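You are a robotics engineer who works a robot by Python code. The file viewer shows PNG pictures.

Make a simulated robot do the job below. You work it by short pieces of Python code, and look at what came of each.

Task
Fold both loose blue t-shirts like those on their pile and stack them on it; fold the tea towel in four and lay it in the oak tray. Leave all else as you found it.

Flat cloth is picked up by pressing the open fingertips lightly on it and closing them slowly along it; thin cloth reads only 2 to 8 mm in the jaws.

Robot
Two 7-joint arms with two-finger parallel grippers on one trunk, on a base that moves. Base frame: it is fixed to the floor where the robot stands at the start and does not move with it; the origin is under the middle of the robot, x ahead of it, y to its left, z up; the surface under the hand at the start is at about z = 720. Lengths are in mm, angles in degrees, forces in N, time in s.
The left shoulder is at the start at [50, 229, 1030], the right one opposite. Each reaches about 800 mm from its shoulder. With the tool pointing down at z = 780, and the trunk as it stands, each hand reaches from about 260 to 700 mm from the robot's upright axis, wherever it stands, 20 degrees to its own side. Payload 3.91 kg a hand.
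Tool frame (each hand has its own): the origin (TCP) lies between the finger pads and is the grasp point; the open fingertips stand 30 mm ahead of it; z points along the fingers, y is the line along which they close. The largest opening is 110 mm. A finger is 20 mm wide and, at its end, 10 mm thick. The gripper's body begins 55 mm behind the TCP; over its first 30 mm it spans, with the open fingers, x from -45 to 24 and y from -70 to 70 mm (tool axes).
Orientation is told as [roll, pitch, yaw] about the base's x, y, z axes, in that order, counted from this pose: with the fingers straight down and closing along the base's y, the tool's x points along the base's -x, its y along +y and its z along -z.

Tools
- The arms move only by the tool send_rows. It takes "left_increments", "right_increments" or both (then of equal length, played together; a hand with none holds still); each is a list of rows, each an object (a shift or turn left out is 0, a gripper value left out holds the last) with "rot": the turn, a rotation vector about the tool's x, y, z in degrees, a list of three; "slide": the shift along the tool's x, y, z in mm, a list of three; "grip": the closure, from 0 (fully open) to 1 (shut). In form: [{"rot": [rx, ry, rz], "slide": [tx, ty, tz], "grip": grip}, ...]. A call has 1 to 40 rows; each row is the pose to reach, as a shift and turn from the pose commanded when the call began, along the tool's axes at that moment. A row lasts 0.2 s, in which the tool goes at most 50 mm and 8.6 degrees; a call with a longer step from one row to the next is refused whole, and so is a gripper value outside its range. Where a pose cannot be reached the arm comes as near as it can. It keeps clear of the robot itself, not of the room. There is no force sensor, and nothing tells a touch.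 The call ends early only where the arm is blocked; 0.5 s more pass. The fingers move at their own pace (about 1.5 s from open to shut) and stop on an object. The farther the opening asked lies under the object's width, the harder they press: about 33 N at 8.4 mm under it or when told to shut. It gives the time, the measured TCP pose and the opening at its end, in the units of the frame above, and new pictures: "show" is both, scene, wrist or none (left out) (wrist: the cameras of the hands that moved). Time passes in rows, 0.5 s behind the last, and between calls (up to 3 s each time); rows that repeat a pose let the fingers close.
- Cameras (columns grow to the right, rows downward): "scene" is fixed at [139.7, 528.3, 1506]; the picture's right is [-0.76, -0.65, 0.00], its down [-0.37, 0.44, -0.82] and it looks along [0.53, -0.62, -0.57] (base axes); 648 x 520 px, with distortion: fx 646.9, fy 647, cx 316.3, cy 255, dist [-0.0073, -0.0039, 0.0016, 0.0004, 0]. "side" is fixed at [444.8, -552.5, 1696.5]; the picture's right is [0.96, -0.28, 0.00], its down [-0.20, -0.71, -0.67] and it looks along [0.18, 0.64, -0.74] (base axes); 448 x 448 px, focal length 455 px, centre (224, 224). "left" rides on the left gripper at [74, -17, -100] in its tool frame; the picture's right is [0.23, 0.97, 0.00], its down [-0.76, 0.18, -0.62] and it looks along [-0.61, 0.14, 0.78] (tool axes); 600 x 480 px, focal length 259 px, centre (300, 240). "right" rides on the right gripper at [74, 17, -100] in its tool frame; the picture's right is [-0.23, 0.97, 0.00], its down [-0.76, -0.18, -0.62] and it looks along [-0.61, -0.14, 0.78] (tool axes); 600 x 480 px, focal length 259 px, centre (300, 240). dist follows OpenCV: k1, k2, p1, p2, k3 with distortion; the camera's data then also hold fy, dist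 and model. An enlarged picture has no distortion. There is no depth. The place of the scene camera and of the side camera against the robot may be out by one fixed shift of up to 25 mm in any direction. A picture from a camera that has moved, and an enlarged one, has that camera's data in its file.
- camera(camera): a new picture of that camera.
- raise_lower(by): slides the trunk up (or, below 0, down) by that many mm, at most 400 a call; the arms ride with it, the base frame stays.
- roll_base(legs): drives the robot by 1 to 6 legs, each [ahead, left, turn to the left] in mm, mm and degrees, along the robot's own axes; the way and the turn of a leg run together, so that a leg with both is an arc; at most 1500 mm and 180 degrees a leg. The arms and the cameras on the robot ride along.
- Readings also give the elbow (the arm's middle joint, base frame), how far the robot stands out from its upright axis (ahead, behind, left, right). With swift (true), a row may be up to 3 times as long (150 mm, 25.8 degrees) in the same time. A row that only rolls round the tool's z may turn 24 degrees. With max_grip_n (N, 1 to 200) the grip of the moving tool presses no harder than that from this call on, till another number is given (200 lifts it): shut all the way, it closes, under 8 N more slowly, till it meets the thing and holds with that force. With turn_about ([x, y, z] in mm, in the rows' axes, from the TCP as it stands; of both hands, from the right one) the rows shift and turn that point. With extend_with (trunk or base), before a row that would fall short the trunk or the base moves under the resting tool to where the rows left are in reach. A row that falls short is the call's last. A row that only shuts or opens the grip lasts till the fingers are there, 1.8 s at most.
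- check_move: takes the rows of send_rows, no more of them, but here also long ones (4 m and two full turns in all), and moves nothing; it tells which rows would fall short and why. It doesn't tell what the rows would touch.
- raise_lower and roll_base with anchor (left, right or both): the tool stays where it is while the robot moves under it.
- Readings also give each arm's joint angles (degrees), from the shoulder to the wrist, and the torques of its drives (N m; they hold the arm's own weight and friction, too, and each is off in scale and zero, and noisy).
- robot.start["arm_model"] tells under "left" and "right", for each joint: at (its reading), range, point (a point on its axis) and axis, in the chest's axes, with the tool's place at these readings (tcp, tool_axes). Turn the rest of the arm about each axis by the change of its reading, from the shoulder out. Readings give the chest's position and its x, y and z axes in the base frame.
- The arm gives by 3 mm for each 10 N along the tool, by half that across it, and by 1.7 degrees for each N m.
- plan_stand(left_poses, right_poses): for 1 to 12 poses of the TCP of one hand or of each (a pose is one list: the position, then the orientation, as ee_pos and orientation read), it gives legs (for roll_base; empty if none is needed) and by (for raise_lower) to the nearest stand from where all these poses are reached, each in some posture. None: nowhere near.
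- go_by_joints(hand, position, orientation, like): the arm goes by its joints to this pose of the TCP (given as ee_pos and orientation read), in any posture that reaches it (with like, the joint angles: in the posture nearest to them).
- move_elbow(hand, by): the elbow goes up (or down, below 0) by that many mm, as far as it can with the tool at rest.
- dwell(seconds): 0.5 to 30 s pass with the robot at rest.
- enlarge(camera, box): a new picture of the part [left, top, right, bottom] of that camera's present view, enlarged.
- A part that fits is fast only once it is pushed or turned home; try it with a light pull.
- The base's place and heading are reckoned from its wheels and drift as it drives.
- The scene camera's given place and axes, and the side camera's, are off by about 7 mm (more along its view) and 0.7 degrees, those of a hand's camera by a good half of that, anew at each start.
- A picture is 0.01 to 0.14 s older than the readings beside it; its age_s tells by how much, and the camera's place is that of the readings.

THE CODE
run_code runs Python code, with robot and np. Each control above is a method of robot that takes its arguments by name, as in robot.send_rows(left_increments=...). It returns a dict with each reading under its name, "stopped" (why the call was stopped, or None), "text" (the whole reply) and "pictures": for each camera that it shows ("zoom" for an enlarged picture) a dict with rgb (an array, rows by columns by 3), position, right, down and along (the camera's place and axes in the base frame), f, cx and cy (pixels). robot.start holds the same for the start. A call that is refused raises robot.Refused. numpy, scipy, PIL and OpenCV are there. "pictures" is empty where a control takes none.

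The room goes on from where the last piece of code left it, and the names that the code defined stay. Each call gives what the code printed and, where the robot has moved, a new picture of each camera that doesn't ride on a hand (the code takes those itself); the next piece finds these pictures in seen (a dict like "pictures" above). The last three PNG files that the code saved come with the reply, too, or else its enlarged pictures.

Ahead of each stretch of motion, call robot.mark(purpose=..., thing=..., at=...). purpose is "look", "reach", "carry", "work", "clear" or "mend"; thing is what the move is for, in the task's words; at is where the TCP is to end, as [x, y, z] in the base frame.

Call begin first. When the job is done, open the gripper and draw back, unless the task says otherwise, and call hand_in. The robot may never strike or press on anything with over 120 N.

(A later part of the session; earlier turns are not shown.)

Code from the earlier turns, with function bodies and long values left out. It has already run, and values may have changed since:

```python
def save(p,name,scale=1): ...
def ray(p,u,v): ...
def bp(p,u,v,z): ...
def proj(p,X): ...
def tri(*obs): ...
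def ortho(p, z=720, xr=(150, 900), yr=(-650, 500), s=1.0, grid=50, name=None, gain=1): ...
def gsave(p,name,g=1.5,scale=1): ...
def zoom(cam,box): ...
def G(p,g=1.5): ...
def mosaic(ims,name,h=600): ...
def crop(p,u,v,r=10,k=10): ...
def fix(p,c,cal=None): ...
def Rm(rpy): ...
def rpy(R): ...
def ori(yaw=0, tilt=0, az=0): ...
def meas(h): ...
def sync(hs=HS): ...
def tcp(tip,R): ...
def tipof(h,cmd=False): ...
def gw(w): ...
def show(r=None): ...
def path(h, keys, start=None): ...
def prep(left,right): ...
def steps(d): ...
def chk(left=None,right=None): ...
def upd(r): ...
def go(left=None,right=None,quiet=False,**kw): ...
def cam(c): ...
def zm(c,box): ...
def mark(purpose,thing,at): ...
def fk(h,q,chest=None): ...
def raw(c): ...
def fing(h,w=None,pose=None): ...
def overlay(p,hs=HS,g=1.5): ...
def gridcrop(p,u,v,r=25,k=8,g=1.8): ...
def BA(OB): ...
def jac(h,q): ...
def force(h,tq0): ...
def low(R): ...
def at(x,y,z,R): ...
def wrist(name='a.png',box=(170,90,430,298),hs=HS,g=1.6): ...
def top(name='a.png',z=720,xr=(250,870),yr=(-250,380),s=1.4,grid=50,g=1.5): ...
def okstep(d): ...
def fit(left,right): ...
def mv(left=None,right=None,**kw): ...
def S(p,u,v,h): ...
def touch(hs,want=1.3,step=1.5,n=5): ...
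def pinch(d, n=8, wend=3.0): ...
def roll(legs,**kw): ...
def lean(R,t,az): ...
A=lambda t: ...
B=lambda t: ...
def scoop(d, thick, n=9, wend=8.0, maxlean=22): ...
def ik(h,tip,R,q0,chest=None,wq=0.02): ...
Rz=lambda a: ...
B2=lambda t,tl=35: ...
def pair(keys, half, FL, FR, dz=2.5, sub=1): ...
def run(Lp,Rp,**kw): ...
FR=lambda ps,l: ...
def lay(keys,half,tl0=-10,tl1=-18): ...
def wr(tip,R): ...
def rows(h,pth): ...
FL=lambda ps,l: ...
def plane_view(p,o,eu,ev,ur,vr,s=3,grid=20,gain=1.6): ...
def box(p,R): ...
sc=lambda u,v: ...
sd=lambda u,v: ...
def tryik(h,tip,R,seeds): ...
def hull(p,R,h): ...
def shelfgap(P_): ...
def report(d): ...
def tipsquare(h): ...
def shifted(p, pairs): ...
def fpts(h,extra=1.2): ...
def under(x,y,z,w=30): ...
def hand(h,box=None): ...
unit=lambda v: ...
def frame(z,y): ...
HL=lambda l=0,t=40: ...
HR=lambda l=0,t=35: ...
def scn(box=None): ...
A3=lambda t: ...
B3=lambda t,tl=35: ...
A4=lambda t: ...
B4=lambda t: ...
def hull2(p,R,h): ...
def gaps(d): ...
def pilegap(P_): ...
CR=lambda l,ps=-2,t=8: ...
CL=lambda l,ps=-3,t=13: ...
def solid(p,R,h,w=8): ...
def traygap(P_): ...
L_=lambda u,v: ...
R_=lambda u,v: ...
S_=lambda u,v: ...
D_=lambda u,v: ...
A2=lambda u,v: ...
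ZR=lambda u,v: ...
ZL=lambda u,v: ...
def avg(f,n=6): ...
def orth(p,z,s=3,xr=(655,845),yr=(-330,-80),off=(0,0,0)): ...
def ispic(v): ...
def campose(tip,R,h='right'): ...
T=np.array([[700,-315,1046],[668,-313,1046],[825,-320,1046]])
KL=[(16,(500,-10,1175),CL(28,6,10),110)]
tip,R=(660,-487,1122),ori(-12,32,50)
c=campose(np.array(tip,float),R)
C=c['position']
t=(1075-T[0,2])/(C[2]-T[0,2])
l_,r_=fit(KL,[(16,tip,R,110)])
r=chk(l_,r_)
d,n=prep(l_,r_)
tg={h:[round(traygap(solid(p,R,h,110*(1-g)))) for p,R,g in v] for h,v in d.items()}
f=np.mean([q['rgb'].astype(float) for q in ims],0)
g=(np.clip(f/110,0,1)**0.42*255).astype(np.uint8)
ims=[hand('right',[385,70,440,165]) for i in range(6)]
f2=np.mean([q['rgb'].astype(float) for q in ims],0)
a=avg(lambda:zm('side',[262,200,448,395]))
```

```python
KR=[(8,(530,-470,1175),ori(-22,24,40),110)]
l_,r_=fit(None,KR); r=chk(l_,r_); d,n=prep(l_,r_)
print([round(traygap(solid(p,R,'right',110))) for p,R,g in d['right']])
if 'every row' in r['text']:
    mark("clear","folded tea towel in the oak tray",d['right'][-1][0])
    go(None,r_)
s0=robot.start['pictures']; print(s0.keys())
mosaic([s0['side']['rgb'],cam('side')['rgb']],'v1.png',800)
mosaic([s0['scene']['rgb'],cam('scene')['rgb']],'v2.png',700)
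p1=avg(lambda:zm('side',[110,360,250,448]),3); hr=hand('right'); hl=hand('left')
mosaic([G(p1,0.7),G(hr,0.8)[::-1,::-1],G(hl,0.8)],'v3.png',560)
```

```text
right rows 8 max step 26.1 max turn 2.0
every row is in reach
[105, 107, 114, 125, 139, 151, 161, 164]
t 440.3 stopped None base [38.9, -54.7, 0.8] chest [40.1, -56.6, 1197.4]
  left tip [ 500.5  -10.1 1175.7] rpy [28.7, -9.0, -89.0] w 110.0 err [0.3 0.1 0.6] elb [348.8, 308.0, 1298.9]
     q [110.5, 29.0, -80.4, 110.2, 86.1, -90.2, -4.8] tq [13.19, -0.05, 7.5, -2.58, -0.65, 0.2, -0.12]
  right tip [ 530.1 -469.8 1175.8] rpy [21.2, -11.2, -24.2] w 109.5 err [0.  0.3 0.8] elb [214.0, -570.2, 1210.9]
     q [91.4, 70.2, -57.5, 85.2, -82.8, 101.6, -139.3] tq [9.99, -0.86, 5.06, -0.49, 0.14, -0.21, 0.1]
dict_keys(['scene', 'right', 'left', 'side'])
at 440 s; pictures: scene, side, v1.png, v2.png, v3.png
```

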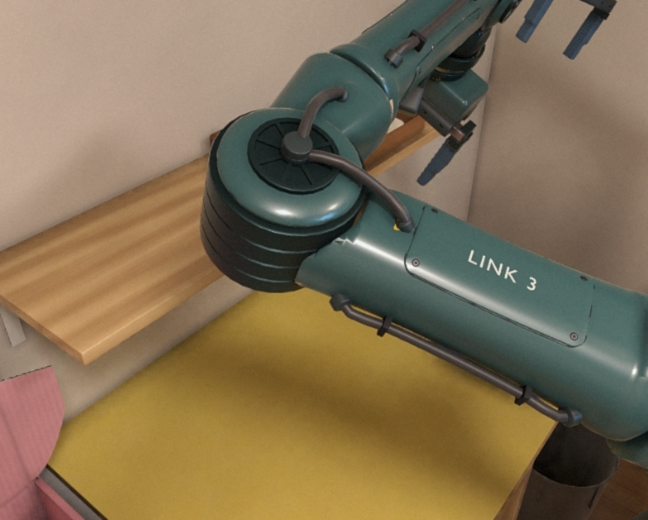

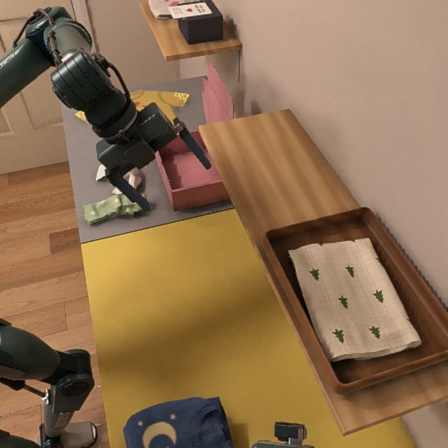

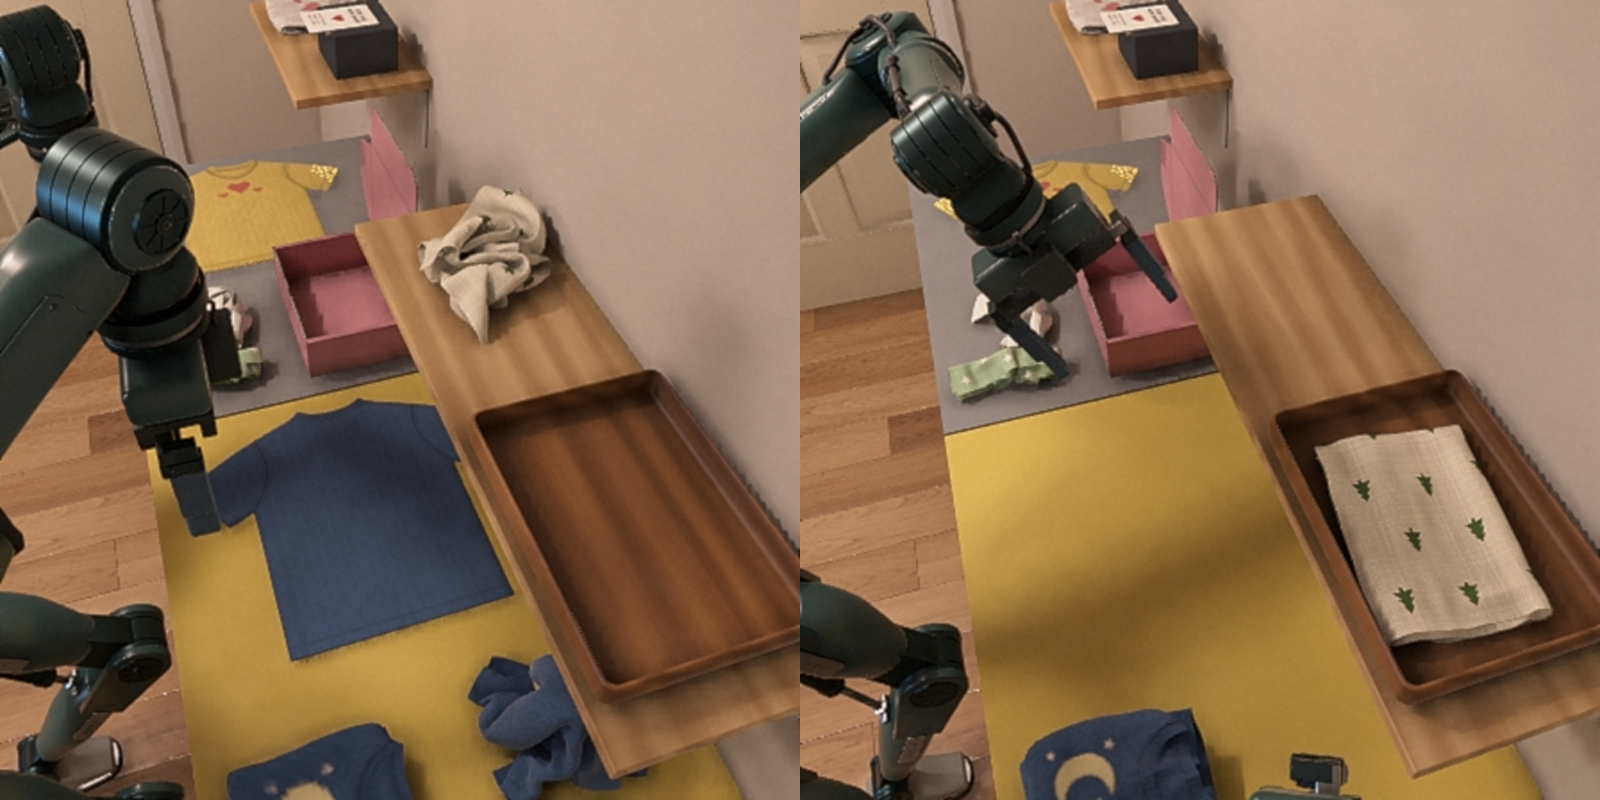

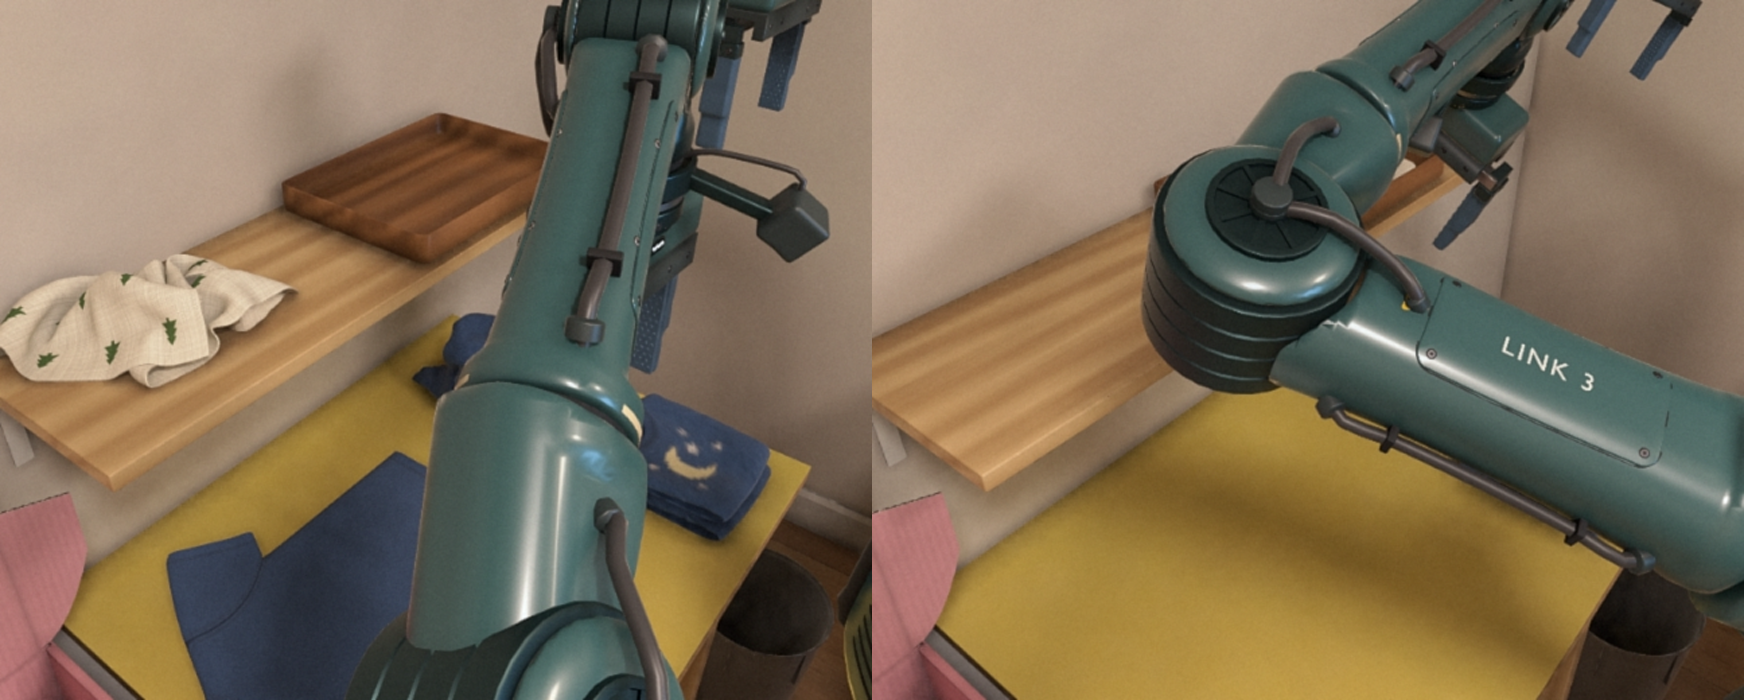

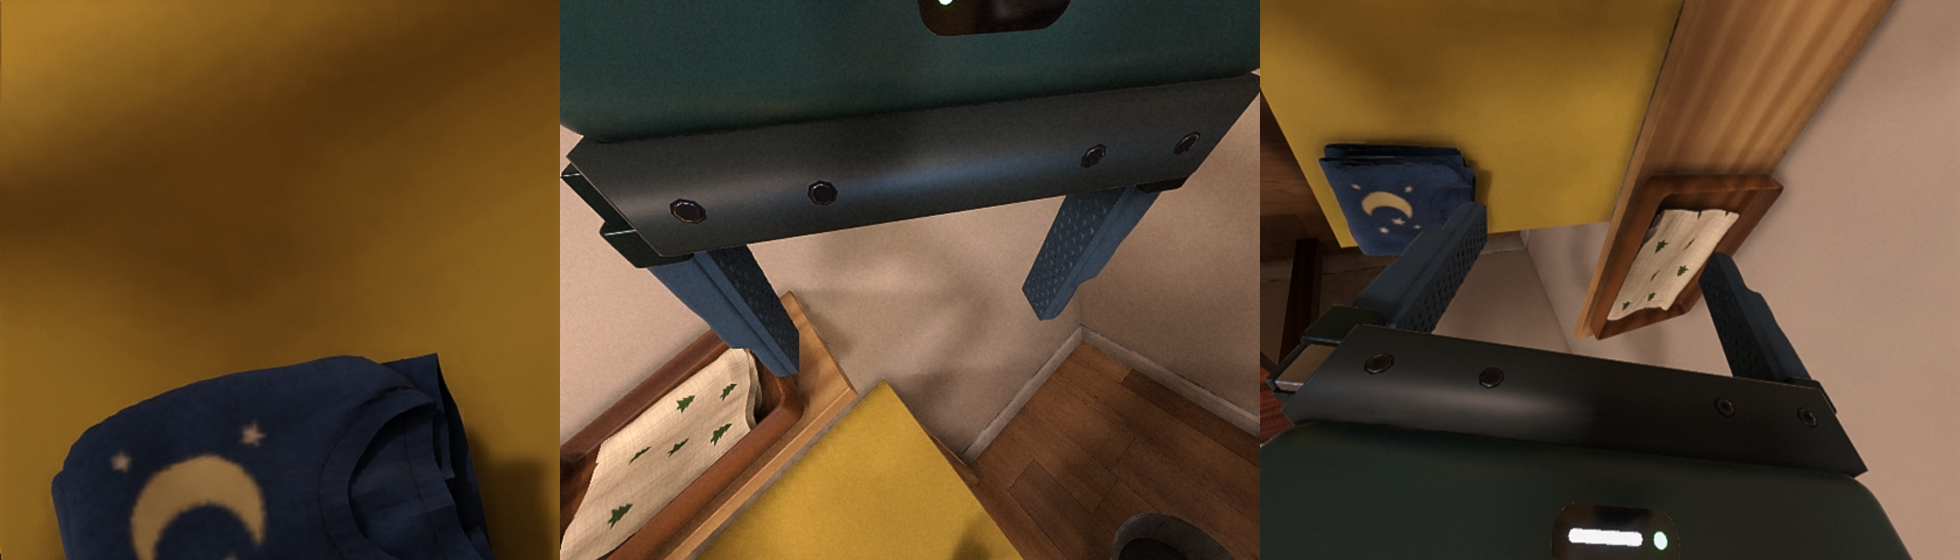

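```python
z=avg(lambda:hand('left',[35,100,215,240]),5); mosaic([G(z,0.6)],'v1.png',800)
```

```text
at 440 s; pictures: v1.png
```

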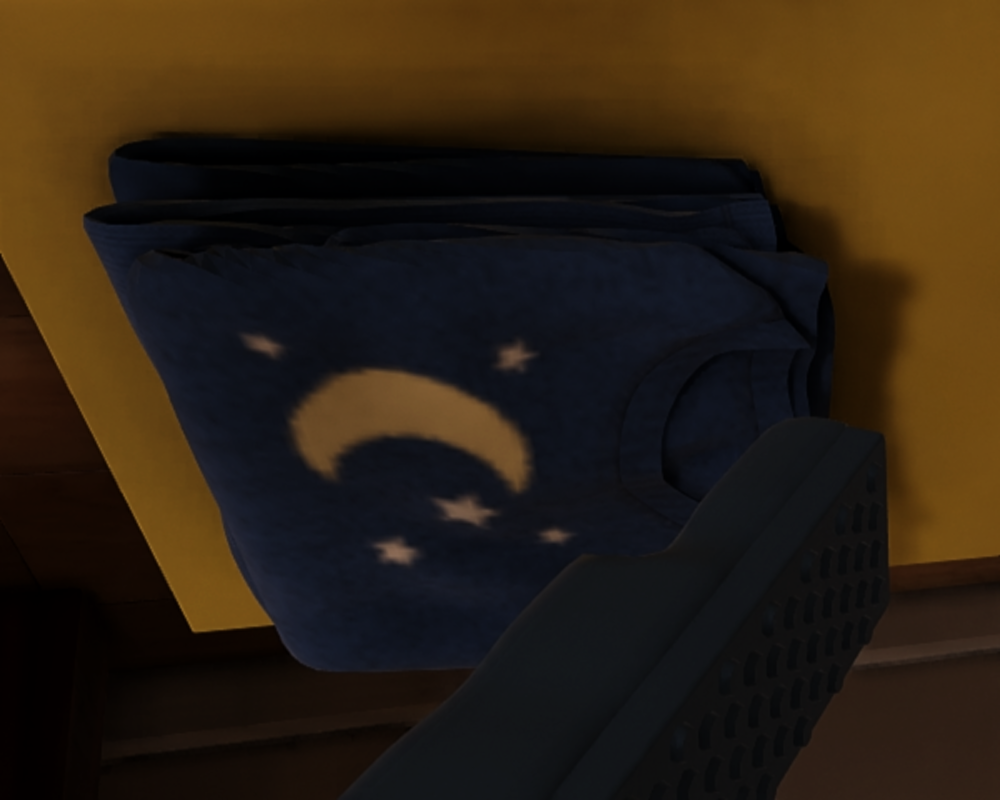

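Request:
hand_in()

```text
Handed in.
```

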